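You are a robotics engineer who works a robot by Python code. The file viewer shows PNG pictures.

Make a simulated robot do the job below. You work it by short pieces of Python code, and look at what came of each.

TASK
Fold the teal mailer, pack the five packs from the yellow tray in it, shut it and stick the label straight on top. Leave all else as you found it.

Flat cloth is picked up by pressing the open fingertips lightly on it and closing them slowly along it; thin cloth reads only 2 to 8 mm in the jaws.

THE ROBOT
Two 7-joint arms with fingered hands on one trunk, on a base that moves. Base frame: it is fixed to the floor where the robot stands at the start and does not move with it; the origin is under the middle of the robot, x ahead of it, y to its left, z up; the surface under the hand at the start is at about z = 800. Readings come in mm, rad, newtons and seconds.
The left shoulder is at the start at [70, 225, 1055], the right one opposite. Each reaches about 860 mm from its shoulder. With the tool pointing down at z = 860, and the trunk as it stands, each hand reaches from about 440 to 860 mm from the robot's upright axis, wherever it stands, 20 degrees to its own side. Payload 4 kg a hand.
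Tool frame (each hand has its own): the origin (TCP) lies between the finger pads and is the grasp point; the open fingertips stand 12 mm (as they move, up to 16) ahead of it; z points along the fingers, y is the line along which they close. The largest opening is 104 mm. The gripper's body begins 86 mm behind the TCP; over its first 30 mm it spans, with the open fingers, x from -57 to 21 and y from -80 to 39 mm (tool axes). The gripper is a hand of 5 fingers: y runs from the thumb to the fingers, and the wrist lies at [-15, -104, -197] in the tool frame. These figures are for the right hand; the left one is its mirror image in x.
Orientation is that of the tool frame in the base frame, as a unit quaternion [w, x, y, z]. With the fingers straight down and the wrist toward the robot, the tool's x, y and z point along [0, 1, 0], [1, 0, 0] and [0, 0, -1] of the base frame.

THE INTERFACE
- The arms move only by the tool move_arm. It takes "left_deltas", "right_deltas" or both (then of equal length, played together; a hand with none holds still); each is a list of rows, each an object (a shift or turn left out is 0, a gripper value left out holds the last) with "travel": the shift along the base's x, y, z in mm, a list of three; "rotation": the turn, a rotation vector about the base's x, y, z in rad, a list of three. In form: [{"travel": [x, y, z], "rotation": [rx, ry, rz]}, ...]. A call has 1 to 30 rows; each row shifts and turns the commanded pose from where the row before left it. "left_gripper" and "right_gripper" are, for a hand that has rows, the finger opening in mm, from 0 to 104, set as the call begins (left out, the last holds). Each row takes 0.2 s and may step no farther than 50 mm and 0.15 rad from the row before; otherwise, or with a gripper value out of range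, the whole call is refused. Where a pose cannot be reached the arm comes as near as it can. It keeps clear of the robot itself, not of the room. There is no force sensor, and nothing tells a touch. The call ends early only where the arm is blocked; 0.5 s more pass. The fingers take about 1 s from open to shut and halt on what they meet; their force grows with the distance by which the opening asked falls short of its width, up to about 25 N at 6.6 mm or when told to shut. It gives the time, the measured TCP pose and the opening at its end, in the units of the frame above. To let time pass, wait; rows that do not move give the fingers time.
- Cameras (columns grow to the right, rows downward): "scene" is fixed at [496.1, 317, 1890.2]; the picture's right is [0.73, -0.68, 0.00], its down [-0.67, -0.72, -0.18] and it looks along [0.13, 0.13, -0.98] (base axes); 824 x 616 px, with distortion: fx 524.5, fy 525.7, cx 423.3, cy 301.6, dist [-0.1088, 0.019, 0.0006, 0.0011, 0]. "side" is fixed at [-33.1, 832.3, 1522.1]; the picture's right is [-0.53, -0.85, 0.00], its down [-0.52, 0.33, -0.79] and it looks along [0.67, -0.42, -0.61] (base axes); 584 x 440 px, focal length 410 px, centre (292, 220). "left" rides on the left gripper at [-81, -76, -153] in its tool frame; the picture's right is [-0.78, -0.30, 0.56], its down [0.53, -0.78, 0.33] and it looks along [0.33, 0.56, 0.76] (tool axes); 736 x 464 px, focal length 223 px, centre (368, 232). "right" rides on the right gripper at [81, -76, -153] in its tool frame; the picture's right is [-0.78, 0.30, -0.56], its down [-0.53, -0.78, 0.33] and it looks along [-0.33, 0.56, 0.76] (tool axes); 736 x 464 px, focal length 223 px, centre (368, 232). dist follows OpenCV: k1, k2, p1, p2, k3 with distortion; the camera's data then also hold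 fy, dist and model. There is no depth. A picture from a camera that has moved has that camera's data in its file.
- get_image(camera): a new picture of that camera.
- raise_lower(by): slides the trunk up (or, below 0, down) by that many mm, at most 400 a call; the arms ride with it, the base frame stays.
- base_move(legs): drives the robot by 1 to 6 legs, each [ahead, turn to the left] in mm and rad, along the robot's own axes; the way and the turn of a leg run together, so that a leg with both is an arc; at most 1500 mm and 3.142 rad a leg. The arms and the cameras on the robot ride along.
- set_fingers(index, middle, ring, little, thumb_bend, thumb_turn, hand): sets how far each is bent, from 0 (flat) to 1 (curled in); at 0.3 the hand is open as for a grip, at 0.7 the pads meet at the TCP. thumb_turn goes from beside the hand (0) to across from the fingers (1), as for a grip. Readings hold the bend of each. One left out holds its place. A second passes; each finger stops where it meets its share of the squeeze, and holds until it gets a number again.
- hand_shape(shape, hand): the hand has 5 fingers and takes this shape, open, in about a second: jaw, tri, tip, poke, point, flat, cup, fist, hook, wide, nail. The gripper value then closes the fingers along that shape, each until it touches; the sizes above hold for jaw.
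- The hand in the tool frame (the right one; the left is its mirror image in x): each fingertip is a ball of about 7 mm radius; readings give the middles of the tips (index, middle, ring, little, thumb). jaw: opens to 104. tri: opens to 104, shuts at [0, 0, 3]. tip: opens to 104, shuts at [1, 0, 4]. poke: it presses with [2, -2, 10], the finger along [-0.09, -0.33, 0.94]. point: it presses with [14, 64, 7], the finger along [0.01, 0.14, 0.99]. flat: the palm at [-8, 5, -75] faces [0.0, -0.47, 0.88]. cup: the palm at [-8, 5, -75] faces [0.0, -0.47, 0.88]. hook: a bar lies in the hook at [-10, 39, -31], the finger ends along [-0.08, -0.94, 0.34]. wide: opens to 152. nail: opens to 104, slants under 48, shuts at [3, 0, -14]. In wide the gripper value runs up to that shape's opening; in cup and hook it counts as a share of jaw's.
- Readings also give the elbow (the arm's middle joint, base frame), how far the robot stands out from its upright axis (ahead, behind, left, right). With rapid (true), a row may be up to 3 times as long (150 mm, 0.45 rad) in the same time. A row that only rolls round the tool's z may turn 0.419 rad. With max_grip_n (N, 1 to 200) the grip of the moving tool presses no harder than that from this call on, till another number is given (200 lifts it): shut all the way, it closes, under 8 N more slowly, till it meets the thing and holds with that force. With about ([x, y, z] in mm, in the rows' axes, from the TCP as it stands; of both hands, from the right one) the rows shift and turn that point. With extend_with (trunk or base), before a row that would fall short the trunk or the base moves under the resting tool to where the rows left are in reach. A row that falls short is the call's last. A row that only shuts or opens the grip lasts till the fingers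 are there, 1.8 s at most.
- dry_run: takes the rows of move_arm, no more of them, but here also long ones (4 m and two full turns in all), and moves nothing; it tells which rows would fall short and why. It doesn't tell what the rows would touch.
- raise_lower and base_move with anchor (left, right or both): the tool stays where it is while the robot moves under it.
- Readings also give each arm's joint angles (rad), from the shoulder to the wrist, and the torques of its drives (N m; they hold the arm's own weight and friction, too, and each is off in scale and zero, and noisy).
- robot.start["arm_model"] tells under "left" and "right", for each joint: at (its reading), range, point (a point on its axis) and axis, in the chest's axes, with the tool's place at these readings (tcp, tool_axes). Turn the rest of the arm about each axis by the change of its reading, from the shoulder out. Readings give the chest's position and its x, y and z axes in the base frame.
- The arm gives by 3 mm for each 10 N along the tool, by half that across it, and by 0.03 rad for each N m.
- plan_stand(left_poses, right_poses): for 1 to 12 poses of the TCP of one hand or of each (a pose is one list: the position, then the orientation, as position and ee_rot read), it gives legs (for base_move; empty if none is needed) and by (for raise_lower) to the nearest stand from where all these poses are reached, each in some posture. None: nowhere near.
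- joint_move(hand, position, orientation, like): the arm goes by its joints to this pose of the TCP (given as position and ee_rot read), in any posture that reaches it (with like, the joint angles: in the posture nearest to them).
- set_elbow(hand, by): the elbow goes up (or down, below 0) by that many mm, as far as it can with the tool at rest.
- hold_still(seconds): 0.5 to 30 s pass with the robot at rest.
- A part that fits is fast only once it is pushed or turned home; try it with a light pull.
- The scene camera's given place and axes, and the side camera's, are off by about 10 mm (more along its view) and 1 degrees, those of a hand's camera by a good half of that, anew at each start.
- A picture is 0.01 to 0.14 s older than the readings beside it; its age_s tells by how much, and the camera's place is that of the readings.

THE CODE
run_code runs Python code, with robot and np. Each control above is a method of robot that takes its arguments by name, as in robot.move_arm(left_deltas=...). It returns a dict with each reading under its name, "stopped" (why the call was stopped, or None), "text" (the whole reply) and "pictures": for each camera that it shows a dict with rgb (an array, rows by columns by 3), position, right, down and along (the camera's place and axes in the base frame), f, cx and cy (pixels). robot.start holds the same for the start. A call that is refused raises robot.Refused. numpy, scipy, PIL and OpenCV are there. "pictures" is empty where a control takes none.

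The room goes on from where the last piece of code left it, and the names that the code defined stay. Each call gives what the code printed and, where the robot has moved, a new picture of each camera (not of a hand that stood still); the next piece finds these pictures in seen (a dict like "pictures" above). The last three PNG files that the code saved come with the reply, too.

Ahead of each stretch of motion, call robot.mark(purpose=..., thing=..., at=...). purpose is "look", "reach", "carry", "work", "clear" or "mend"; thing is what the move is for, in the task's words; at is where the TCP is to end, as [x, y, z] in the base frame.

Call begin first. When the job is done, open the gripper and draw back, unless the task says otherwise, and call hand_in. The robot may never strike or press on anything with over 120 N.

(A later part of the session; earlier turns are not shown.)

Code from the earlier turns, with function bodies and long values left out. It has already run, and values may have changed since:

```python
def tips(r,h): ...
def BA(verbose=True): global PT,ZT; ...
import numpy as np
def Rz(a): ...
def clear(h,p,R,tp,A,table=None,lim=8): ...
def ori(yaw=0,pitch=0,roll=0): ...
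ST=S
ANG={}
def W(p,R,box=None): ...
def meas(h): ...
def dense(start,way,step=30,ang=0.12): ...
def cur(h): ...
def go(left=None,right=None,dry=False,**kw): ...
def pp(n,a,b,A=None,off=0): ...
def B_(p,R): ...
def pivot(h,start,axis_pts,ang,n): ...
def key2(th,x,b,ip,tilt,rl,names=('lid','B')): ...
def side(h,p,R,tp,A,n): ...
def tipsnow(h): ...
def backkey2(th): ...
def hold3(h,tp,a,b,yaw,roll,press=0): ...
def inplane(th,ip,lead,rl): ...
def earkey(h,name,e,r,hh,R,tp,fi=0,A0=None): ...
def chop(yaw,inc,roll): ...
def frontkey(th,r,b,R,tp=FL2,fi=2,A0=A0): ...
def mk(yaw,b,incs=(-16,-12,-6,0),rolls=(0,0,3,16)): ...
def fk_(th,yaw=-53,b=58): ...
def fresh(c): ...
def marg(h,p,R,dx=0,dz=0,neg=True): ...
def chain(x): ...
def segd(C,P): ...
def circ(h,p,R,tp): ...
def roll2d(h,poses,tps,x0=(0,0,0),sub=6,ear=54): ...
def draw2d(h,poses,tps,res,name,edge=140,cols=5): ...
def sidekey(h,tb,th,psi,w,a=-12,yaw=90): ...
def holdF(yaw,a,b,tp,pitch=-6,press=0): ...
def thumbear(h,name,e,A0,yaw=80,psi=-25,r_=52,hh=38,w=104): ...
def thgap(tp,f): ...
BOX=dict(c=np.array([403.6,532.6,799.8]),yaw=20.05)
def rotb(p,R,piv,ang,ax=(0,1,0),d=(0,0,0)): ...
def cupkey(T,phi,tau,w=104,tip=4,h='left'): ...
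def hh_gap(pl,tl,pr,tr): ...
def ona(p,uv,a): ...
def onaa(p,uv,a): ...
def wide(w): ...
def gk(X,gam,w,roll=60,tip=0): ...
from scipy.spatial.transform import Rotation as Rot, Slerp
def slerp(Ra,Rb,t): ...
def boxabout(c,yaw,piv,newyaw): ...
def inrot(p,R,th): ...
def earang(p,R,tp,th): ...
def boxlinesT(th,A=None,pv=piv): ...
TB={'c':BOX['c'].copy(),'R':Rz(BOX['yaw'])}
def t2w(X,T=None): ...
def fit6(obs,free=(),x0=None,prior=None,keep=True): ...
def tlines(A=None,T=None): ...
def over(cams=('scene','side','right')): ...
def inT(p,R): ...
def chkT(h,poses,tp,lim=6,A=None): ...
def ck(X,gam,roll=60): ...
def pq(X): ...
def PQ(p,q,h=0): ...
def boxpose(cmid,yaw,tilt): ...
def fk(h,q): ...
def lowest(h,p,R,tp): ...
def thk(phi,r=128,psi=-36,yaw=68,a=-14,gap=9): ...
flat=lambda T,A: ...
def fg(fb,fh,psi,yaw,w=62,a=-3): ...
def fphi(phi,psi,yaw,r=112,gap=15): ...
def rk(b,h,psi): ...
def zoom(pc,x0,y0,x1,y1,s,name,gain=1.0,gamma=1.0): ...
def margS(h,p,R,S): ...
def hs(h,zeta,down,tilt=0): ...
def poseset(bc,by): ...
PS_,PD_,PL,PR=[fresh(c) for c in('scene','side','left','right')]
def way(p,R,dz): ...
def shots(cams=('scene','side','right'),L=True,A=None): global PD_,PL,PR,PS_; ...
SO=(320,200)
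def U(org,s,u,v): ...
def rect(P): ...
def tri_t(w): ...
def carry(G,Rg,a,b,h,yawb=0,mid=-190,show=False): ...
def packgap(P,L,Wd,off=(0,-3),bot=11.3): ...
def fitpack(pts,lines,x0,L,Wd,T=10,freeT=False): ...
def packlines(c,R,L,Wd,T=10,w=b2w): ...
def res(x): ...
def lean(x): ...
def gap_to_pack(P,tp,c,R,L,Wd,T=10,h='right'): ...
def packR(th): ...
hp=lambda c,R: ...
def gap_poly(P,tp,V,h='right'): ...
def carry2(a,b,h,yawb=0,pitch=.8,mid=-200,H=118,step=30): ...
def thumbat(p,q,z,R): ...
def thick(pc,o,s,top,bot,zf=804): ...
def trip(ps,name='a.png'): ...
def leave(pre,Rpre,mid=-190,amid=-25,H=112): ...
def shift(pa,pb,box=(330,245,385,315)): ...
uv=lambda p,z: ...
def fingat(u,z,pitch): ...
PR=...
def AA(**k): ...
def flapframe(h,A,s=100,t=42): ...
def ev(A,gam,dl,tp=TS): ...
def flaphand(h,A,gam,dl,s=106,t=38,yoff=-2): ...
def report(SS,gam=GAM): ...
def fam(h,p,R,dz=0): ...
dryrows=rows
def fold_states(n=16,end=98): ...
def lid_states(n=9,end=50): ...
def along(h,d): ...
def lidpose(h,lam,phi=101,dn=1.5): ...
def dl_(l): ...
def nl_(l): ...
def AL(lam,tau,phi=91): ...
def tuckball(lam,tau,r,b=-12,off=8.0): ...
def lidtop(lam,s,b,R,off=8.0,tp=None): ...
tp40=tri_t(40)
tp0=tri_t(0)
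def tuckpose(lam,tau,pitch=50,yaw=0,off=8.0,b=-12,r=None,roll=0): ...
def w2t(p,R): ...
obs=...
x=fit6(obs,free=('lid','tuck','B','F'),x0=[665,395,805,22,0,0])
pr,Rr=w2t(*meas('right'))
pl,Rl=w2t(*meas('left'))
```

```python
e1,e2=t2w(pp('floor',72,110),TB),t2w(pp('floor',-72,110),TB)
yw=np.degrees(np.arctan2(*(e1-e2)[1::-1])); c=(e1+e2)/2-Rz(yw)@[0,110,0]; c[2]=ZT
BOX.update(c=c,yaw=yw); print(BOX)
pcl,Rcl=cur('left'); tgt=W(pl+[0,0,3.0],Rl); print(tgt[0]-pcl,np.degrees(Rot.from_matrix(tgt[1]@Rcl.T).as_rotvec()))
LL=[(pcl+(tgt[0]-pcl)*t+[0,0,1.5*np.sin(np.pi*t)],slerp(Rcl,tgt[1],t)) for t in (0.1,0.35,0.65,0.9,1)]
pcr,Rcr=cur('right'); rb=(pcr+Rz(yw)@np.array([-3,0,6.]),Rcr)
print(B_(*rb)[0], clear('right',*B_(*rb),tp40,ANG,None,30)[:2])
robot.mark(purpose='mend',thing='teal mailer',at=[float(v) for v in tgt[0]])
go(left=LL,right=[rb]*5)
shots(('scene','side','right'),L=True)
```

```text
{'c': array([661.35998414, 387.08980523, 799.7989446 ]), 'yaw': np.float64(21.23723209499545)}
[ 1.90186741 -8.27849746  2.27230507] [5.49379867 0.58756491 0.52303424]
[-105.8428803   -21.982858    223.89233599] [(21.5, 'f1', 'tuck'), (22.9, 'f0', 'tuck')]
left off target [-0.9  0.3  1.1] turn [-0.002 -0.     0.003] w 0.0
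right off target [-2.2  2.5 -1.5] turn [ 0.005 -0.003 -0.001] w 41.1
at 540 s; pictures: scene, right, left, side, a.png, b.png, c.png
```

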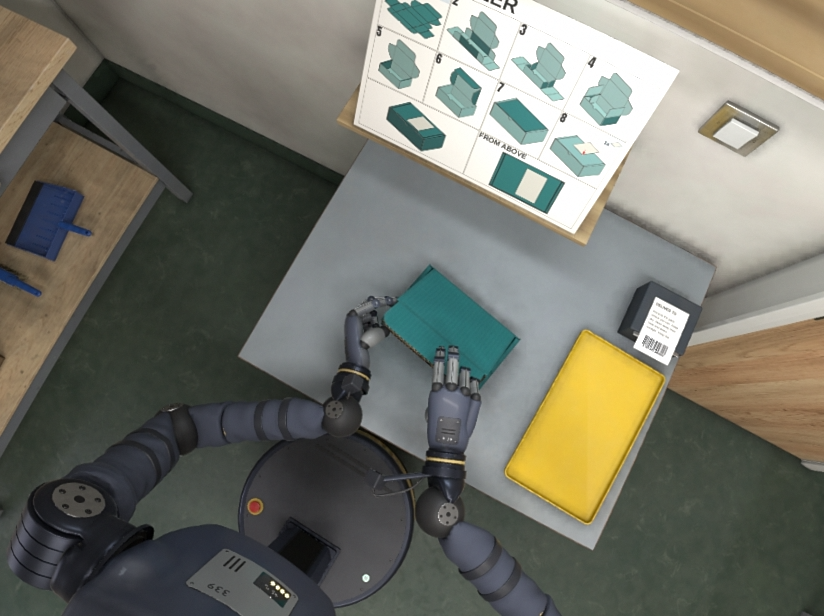

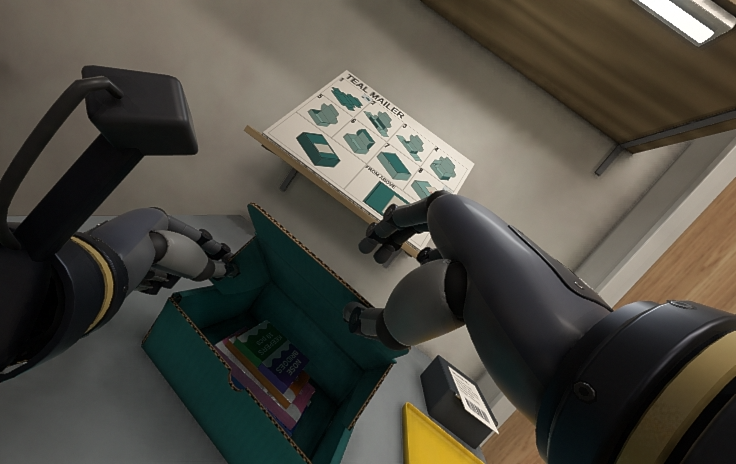

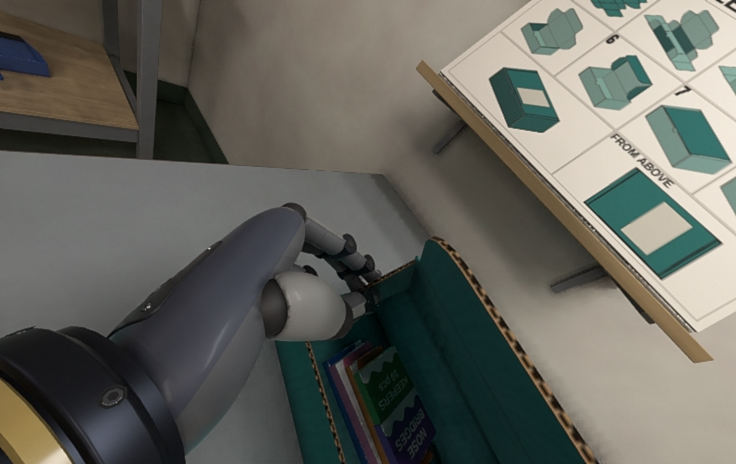

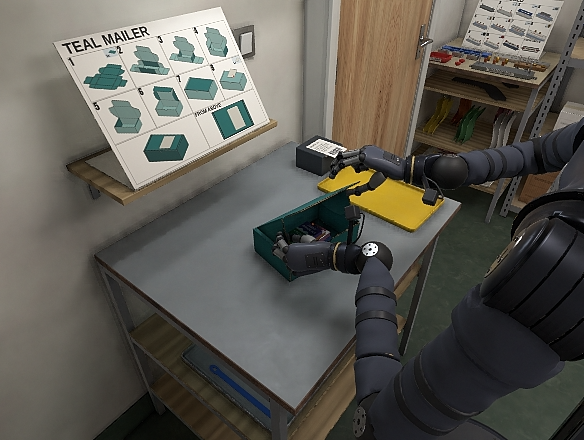

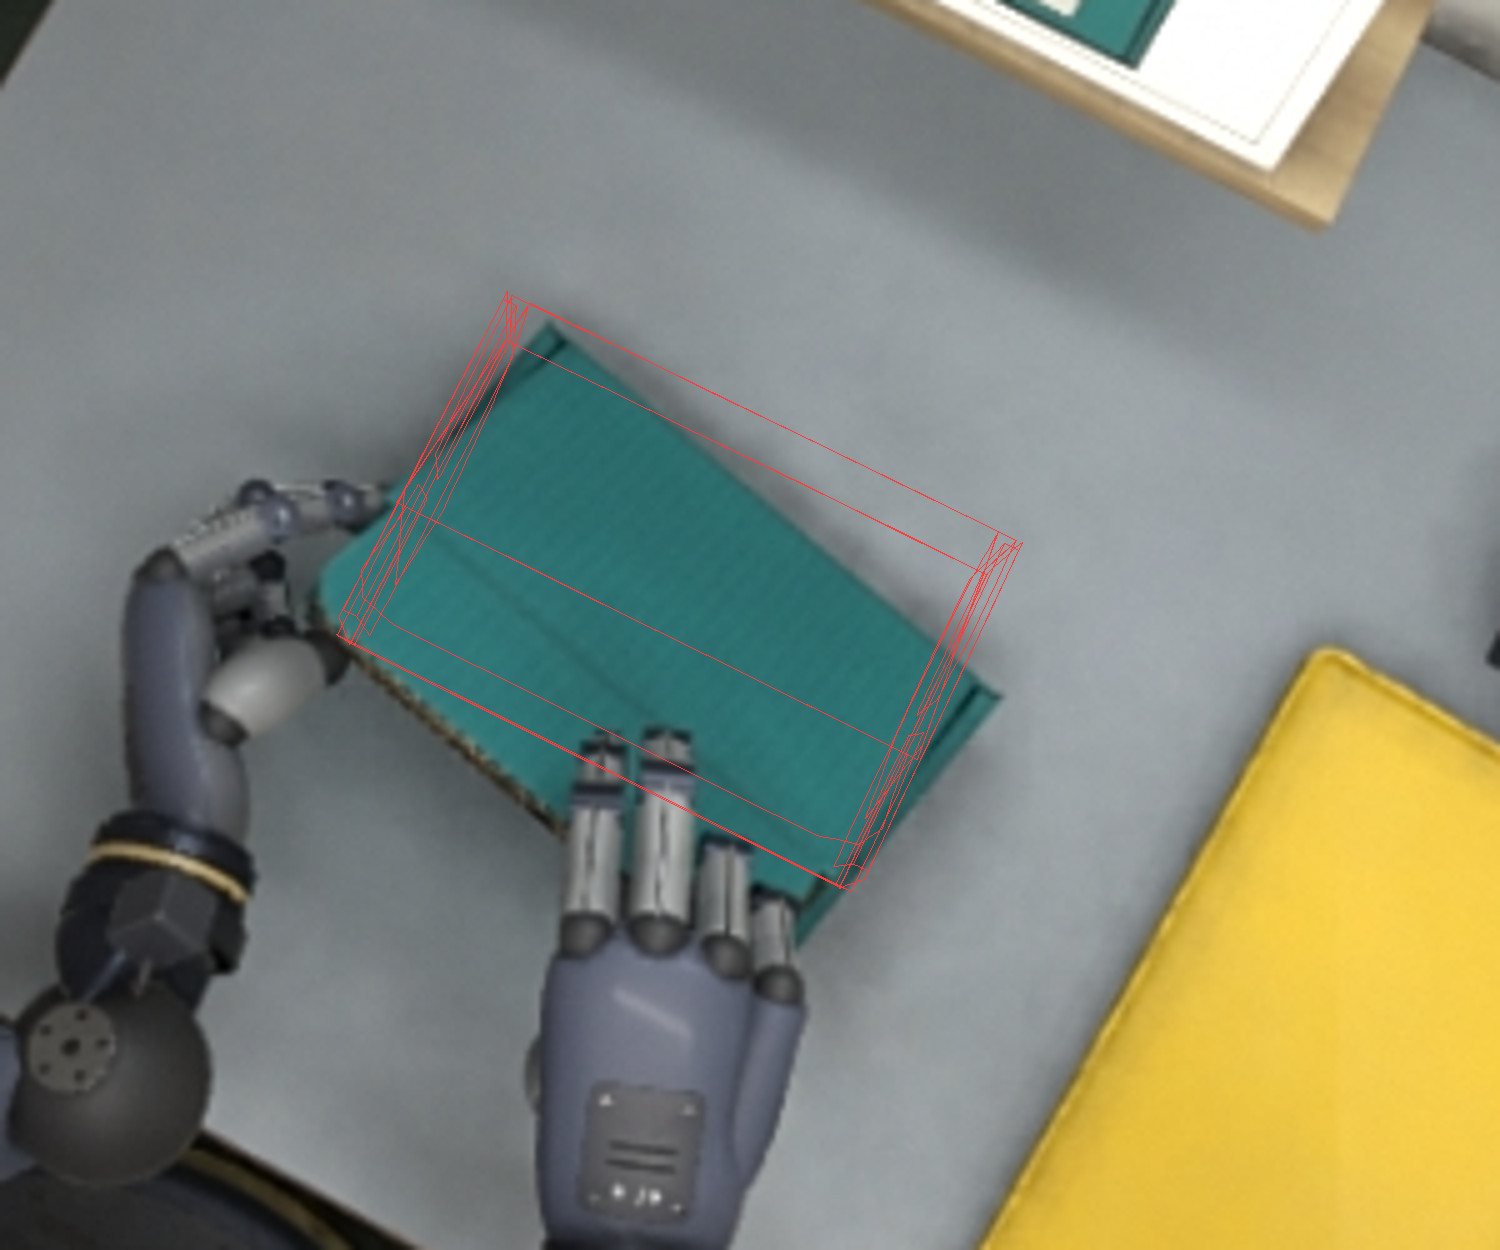

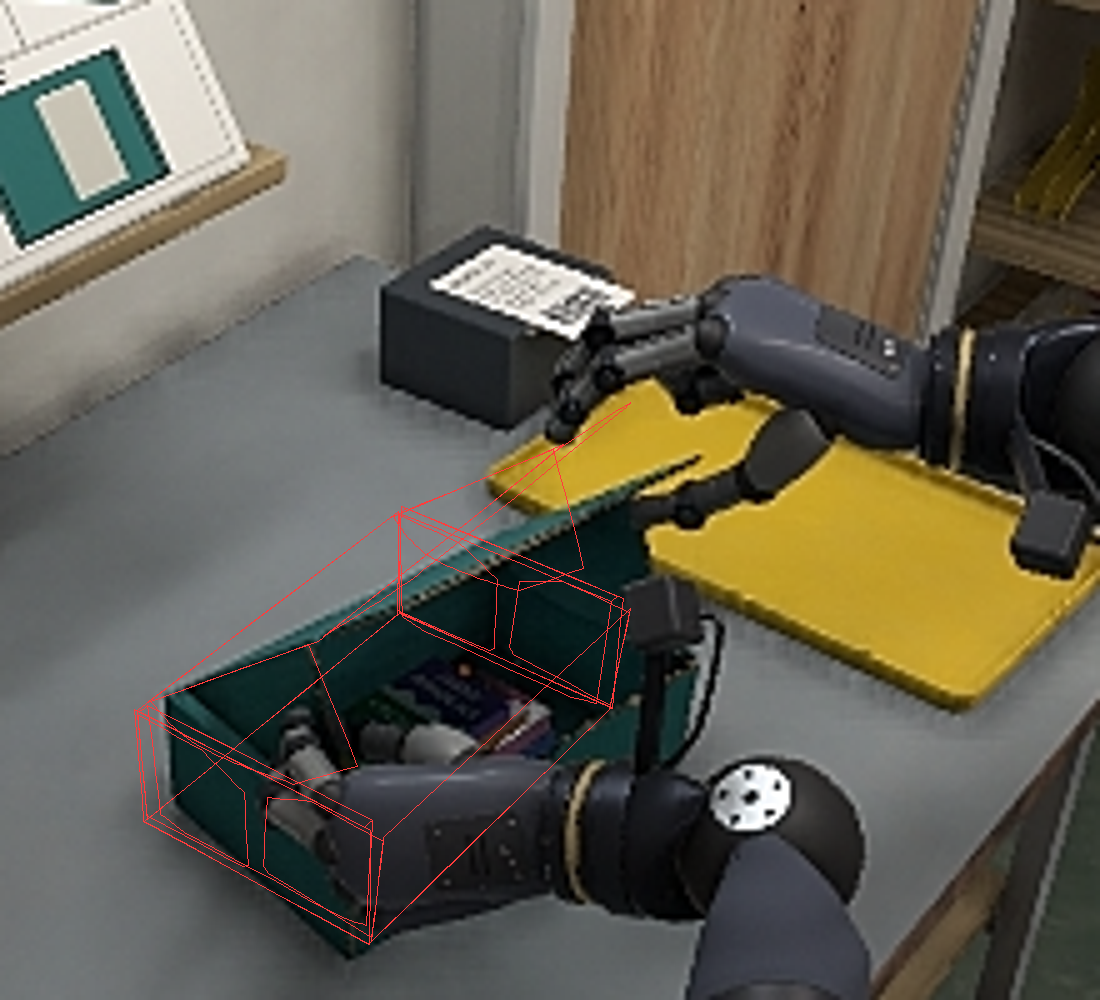

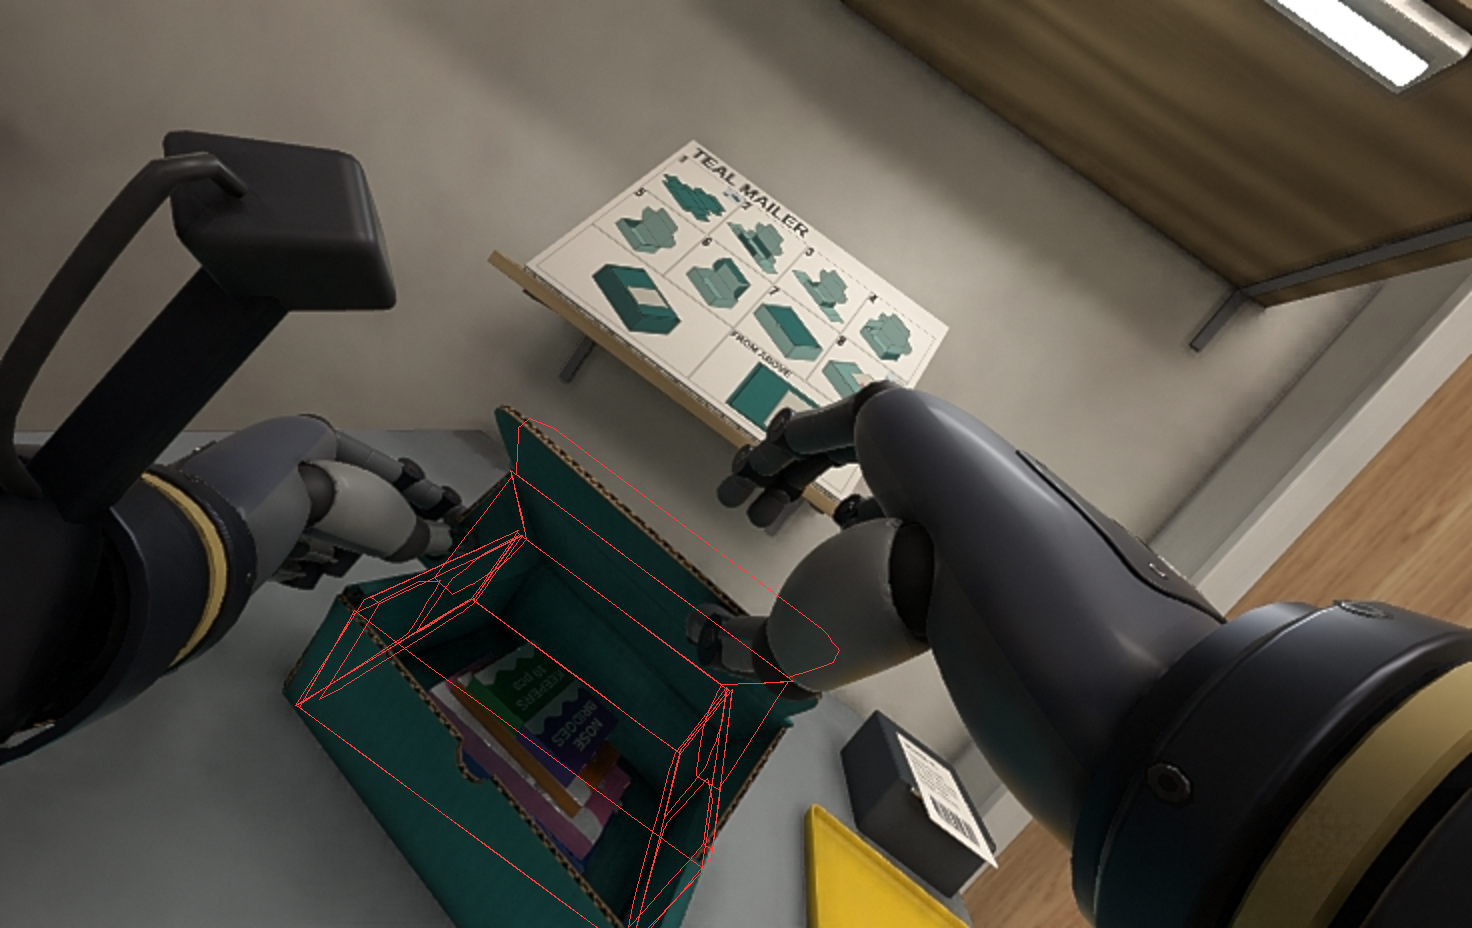

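```python
shots(('scene','side','right'),L=False)
zoom(PS_,370,250,540,410,8,'a.png',1.2,0.85); zoom(PR,130,190,420,464,5,'b.png',1.7,0.7); zoom(PD_,240,160,380,295,9,'c.png',1.3,0.75)
```

```text
at 540 s; pictures: a.png, b.png, c.png
```

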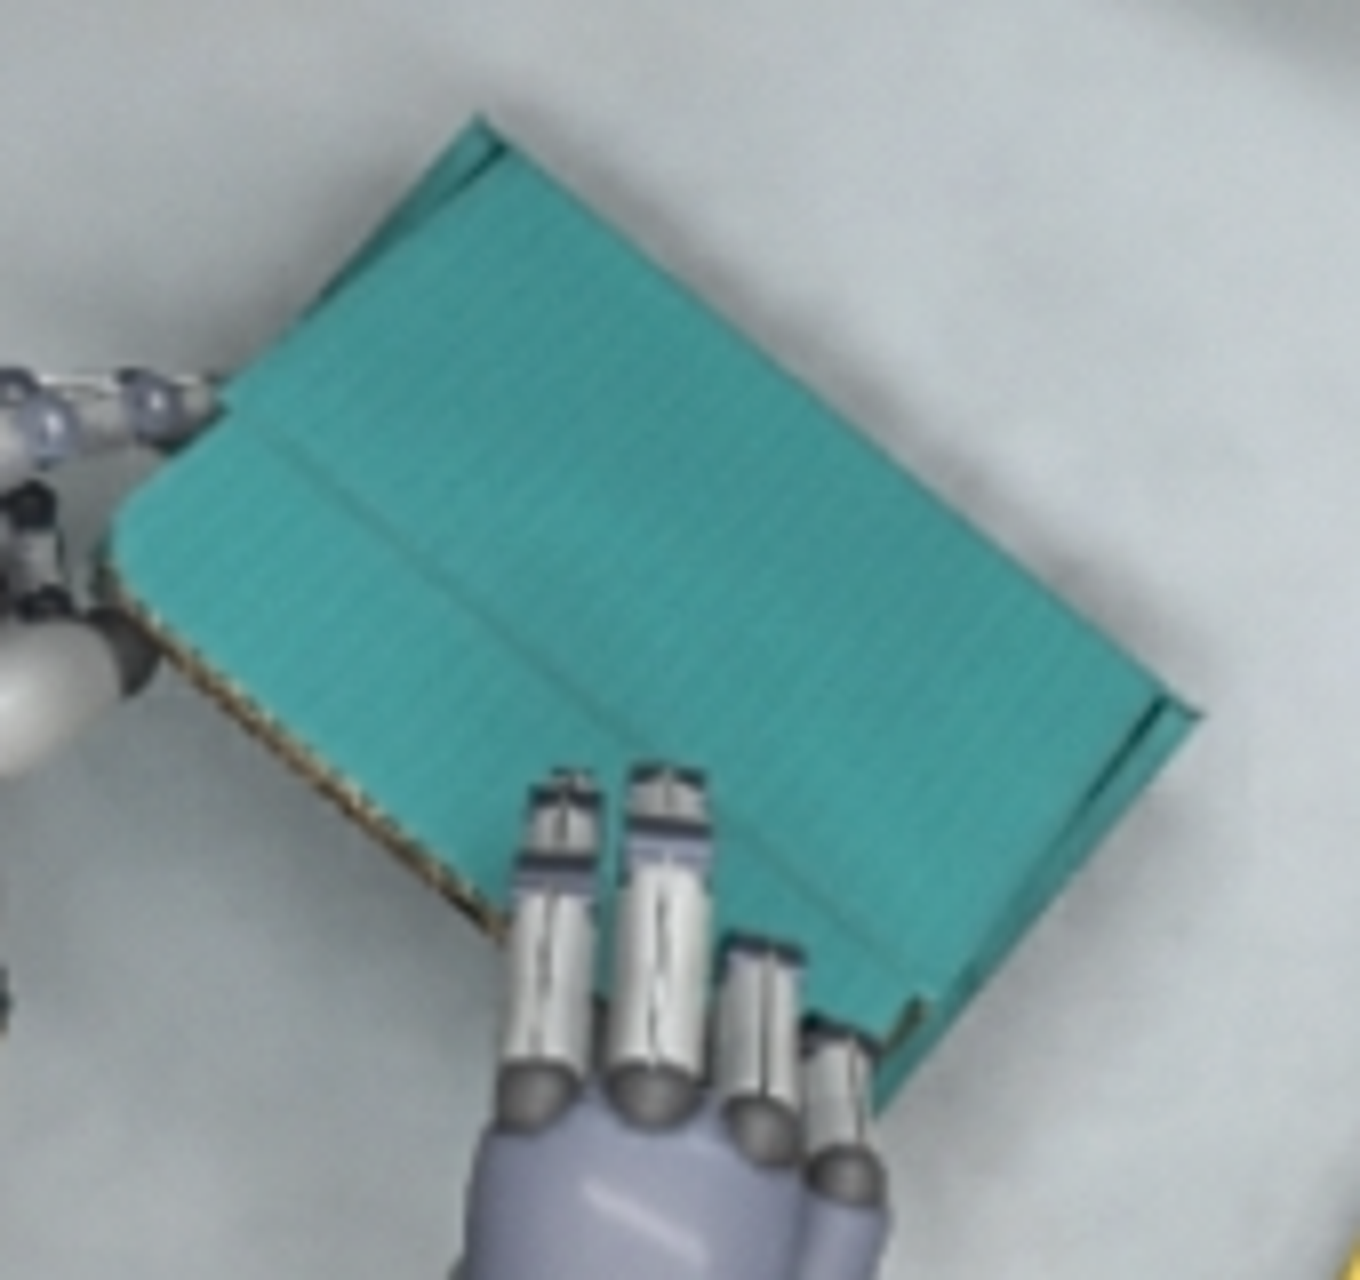

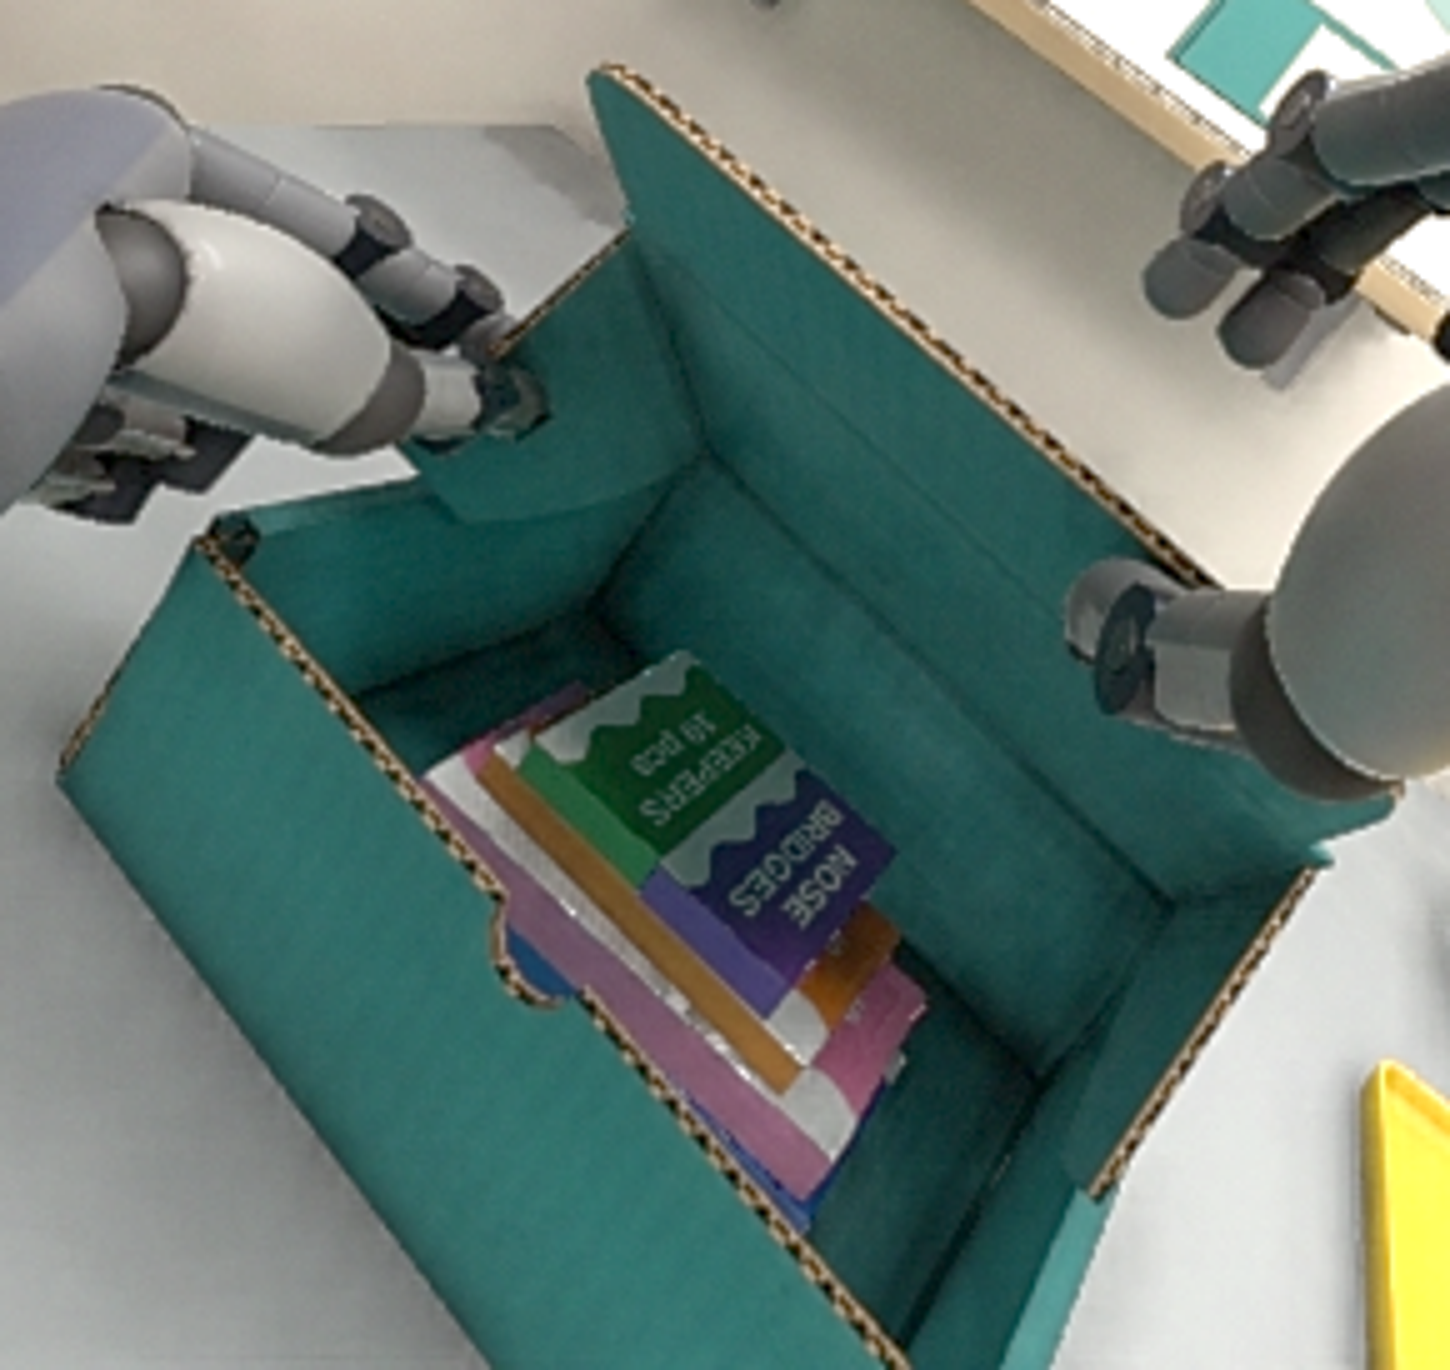

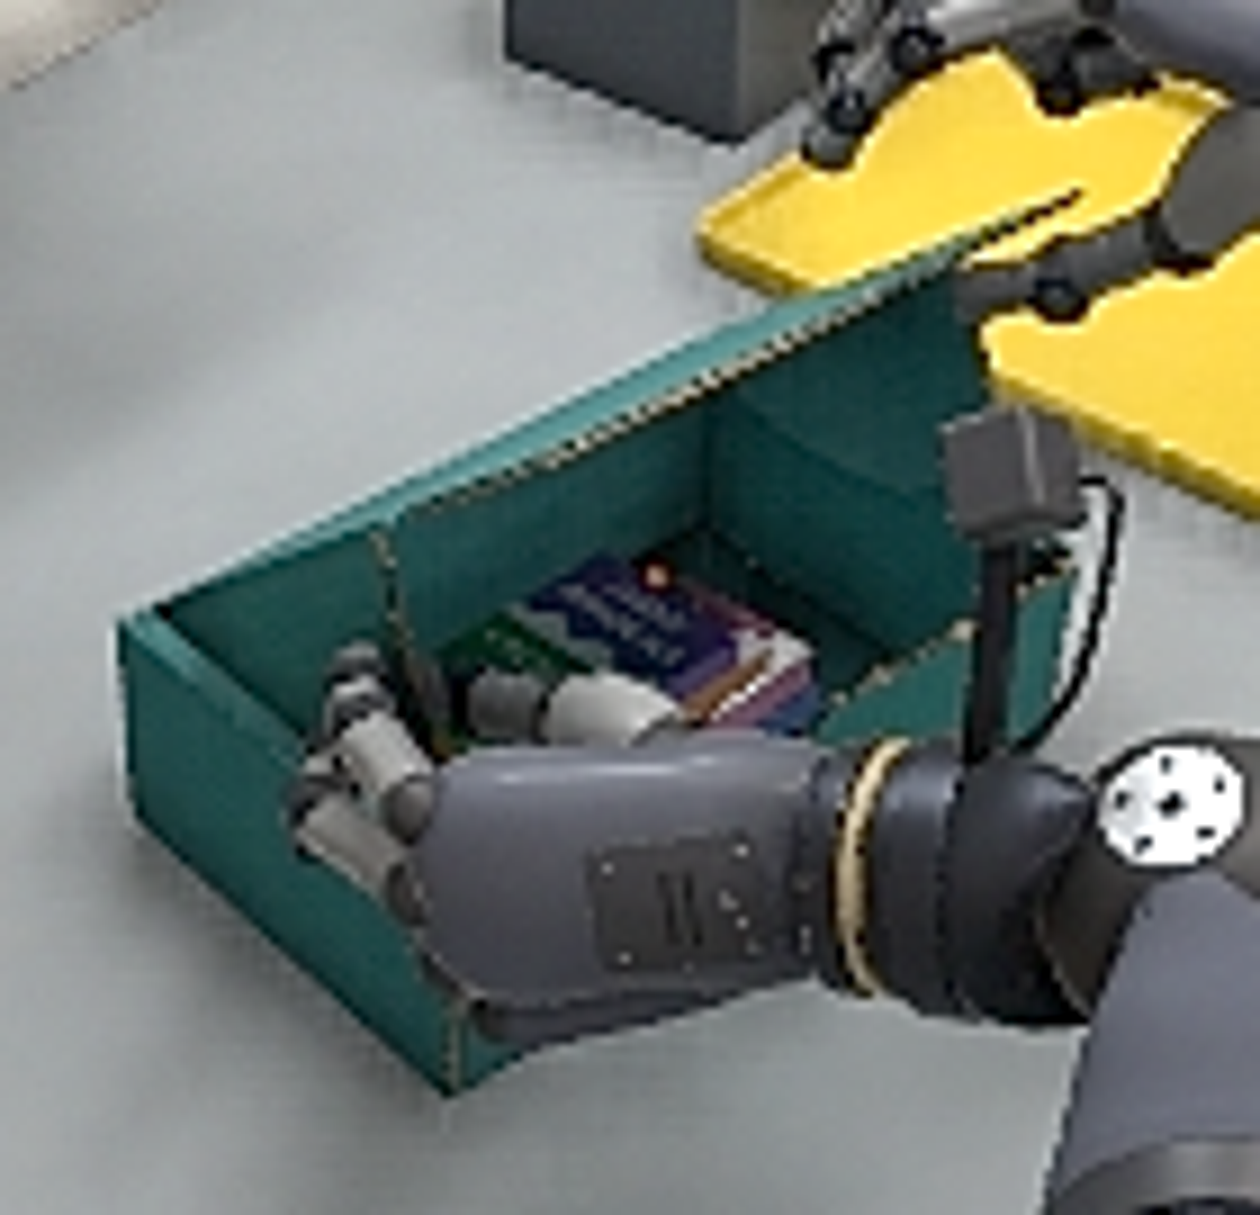

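```python
obs=[(PS_,(370,250),8,[('B',144.5,110,478,115),('B',144.5,-110,1207,713),('lid',284.5,102,214,402),('lid',284.5,-102,935,1005)]),
(PR,(130,190),5,[('F',-72,110,60,775),('F',-144.5,110,200,542),('lid',284.5,102,630,220),('lid',284.5,-102,1332,858),('tuck',351,78,630,76)]),
(PD_,(240,160),9,[('B',144.5,110,116,620),('B',72,110,133,815),('F',-72,110,450,1098),('F',-144.5,-110,1076,562),('lid',284.5,102,382,518),('tuck',351,-88,1082,192)])]
x=fit6(obs,free=('lid','tuck','B','F'),x0=[650,370,800,8,0,0])
print(x.round(1))
for c in [(72,110),(72,-110),(-72,110),(-72,-110)]: print(c,t2w(pp('floor',*c),TB).round(1))
pr,Rr=w2t(*meas('right')); print(pr.round(1), clear('right',pr,Rr,tp40,ANG,None,20)[:5])
print([ (TB['R'].T@(x-TB['c'])).round(1) for x in tips(ST,'right')], pp('tuck',351,-20).round(1))
pl,Rl=w2t(*meas('left')); print(pl.round(1),Rl.round(2)); print([ (TB['R'].T@(x-TB['c'])).round(1) for x in tips(ST,'left')])
print(np.round(ST['left_fingertips'],1))
```

```text
pose [ 6.381e+02  3.761e+02  8.000e+02  7.600e+00 -0.000e+00 -6.000e-01] {'lid': 48.0, 'tuck': 0.2, 'B': 90.3, 'F': 86.1} res [2.4 2.4 1.3 1.2 1.8 1.3 3.  1.5 0.7 1.9 1.4 1.1 0.7 0.9 0.8]
[ 6.381e+02  3.761e+02  8.000e+02  7.600e+00 -0.000e+00 -6.000e-01
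  4.800e+01  2.000e-01  9.030e+01  8.610e+01]
(72, 110) [694.9 494.7 801.7]
(72, -110) [724.  276.6 801.9]
(-72, 110) [552.2 475.6 800.1]
(-72, -110) [581.3 257.5 800.3]
[-72.5 -35.9 223. ] [(1.8, 'th', 'tuck')]
[array([-59. , -16.1, 240.1]), array([-49.2, -31.6, 239.8]), array([-96.7, -81.5, 255.3]), array([-95.7, -93.5, 259.5]), array([-87.1, -45.2, 199.2])] [-82.9 -20.  210.5]
[-38.6 102.8 113.4] [[-0.31  0.21  0.93]
 [ 0.02  0.98 -0.22]
 [-0.95 -0.05 -0.3 ]]
[array([-31.1, 107.9, 119.3]), array([-37.3, 107.9, 103.6]), array([-108.2,  114. ,  109.8]), array([-116.9,  113.1,   99.9]), array([-36.5,  96.3, 113.9])]
[[ -7.8   6.3   4. ]
 [  9.1   5.7   3.1]
 [ 25.   -3.7 -65.9]
 [ 37.1  -6.  -70.8]
 [ -1.2  -5.9   3.2]]
at 540 s; pictures: none, as the robot has not moved
```

```python
BOX.update(c=np.array([638.1,376.1,ZT]),yaw=7.6); LB=B_(*cur('left')); LAM=48.5
def tuckpose(lam,tau,pitch=47,yaw=0,off=8.0,b=-25,r=None,roll=0):
    if r is None: r=55-7*np.radians(lam+tau-LAM-(47-pitch))
    R=ori(yaw,pitch,roll); X=tp40[:2]@R.T; i=np.argmin(X@nl_(lam+tau))
    return tuckball(lam,tau,r,b,off)-X[i],R
print(B_(*cur('right'))[0])
for b in (-30,-45):
  for yw in (15,25,33):
    o=[round(hh_gap(W(*LB),tp0,W(*tuckpose(LAM,tau,47,yw,b=b)),tp40)) for tau in (0,25,45)]
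    print(b,yw,o,[fam('right',*W(*tuckpose(l,t,47,yw,b=b))) for l,t in [(LAM,0),(LAM,45),(68,100)]],[clear('right',*tuckpose(LAM,t,47,yw,b=b),tp40,AL(LAM,t),None,6) for t in (0,45)])
for t in (40,45,50,55,60): print(t,[c for c in clear('left',*LB,tp0,AL(LAM,t),None,25) if 'tuck' in c][:2])
for yw in (0,10): print(yw,[fam('right',*W(*tuckpose(l,t,47,yw,b=-25))) for l,t in [(LAM,60),(LAM,103),(68,100)]])
for yw,pt in [(-45,25),(-60,25),(-75,25)]:
    print(yw,pt,[fam('left',*W(*lidtop(lam,80,0,ori(yw,pt)))) for lam in (LAM,68,90)])
print('label',[fam('right',*W(np.array([a,-19,h]),ori(0,58))) for a,h in [(-45,130),(-45,85)]])
```

```text
[-73.16684853 -38.50109683 223.89233599]
-30 15 [30, 18, -1] ['0.23/ -19', '0.30/-143', '0.55/-226'] [[(-0.0, 'f0', 'tuck'), (1.9, 'f2', 'tuck'), (3.1, 'f1', 'tuck'), (4.4, 'f3', 'tuck')], [(-0.0, 'f1', 'tuck'), (0.6, 'f0', 'tuck')]]
-30 25 [53, 43, 25] ['0.21/ -27', '0.27/ -71', '0.52/-168'] [[(-0.0, 'f0', 'tuck'), (2.3, 'f2', 'tuck'), (4.2, 'f3', 'tuck'), (5.0, 'f1', 'tuck')], [(-0.0, 'f1', 'tuck'), (0.7, 'f0', 'tuck')]]
-30 33 [74, 65, 48] ['0.23/ -38', '0.27/ -79', '0.53/-152'] [[(-0.0, 'f0', 'tuck'), (2.7, 'f2', 'tuck')], [(-0.0, 'f1', 'tuck'), (0.9, 'f0', 'tuck')]]
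-45 15 [39, 28, 8] ['0.20/ -14', '0.28/-112', '0.53/-201'] [[(-0.0, 'f0', 'tuck'), (3.1, 'f1', 'tuck'), (3.4, 'f2', 'tuck')], [(-0.0, 'f1', 'tuck'), (0.6, 'f0', 'tuck')]]
-45 25 [64, 55, 37] ['0.20/ -21', '0.25/ -66', '0.50/-162'] [[(-0.0, 'f0', 'tuck'), (4.9, 'f2', 'tuck'), (5.0, 'f1', 'tuck')], [(-0.0, 'f1', 'tuck'), (0.7, 'f0', 'tuck')]]
-45 33 [86, 78, 61] ['0.22/ -32', '0.26/ -73', '0.51/-146'] [[(-0.0, 'f0', 'tuck'), (5.9, 'f2', 'tuck')], [(-0.0, 'f1', 'tuck'), (0.9, 'f0', 'tuck')]]
40 [(21.1, 'th', 'tuck')]
45 [(16.1, 'th', 'tuck')]
50 [(11.6, 'th', 'tuck')]
55 [(7.7, 'th', 'tuck')]
60 [(3.3, 'th', 'tuck')]
0 ['0.46/-298', '0.56/-299', '0.66/-317']
10 ['0.38/-209', '0.48/-235', '0.58/-254']
-45 25 ['0.87/ -88', '0.89/-126', '0.89/-142']
-60 25 ['0.84/-106', '0.87/-118', '0.86/-133']
-75 25 ['-1.00/   0', '-1.00/   0', '-1.00/   0']
label ['0.69/-298', '0.70/-305']
at 540 s; pictures: none, as the robot has not moved
```

```python
c0=tuckpose(LAM,0,47,29,b=-33,off=13)
way=dense(cur('right'),[W(*c0)],step=15,ang=0.05)+[W(*tuckpose(LAM,t,47,29-t/12,b=-33)) for t in (1,8,16,24,32,40,48)]
print([clear('right',*B_(*w),tp40,AL(LAM,0),None,9)[:2] for w in way[:3]])
print(robot.dry_run(right_deltas=dryrows('right',way))['text'][:60])
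robot.mark(purpose='work',thing='tuck flap of the mailer lid',at=[float(v) for v in way[-1][0]])
go(right=way)
shots(('scene','side','right'),L=True,A=AL(LAM,48))
```

```text
[[], [], [(5.0, 'f0', 'tuck'), (6.7, 'f2', 'tuck')]]
every row is in reach
right fingertips at the last pose, as 
right off target [-2.6  1.9  2.5] turn [ 0.001 -0.01  -0.004] w 40.8
at 543 s; pictures: scene, right, side, a.png, b.png, c.png
```

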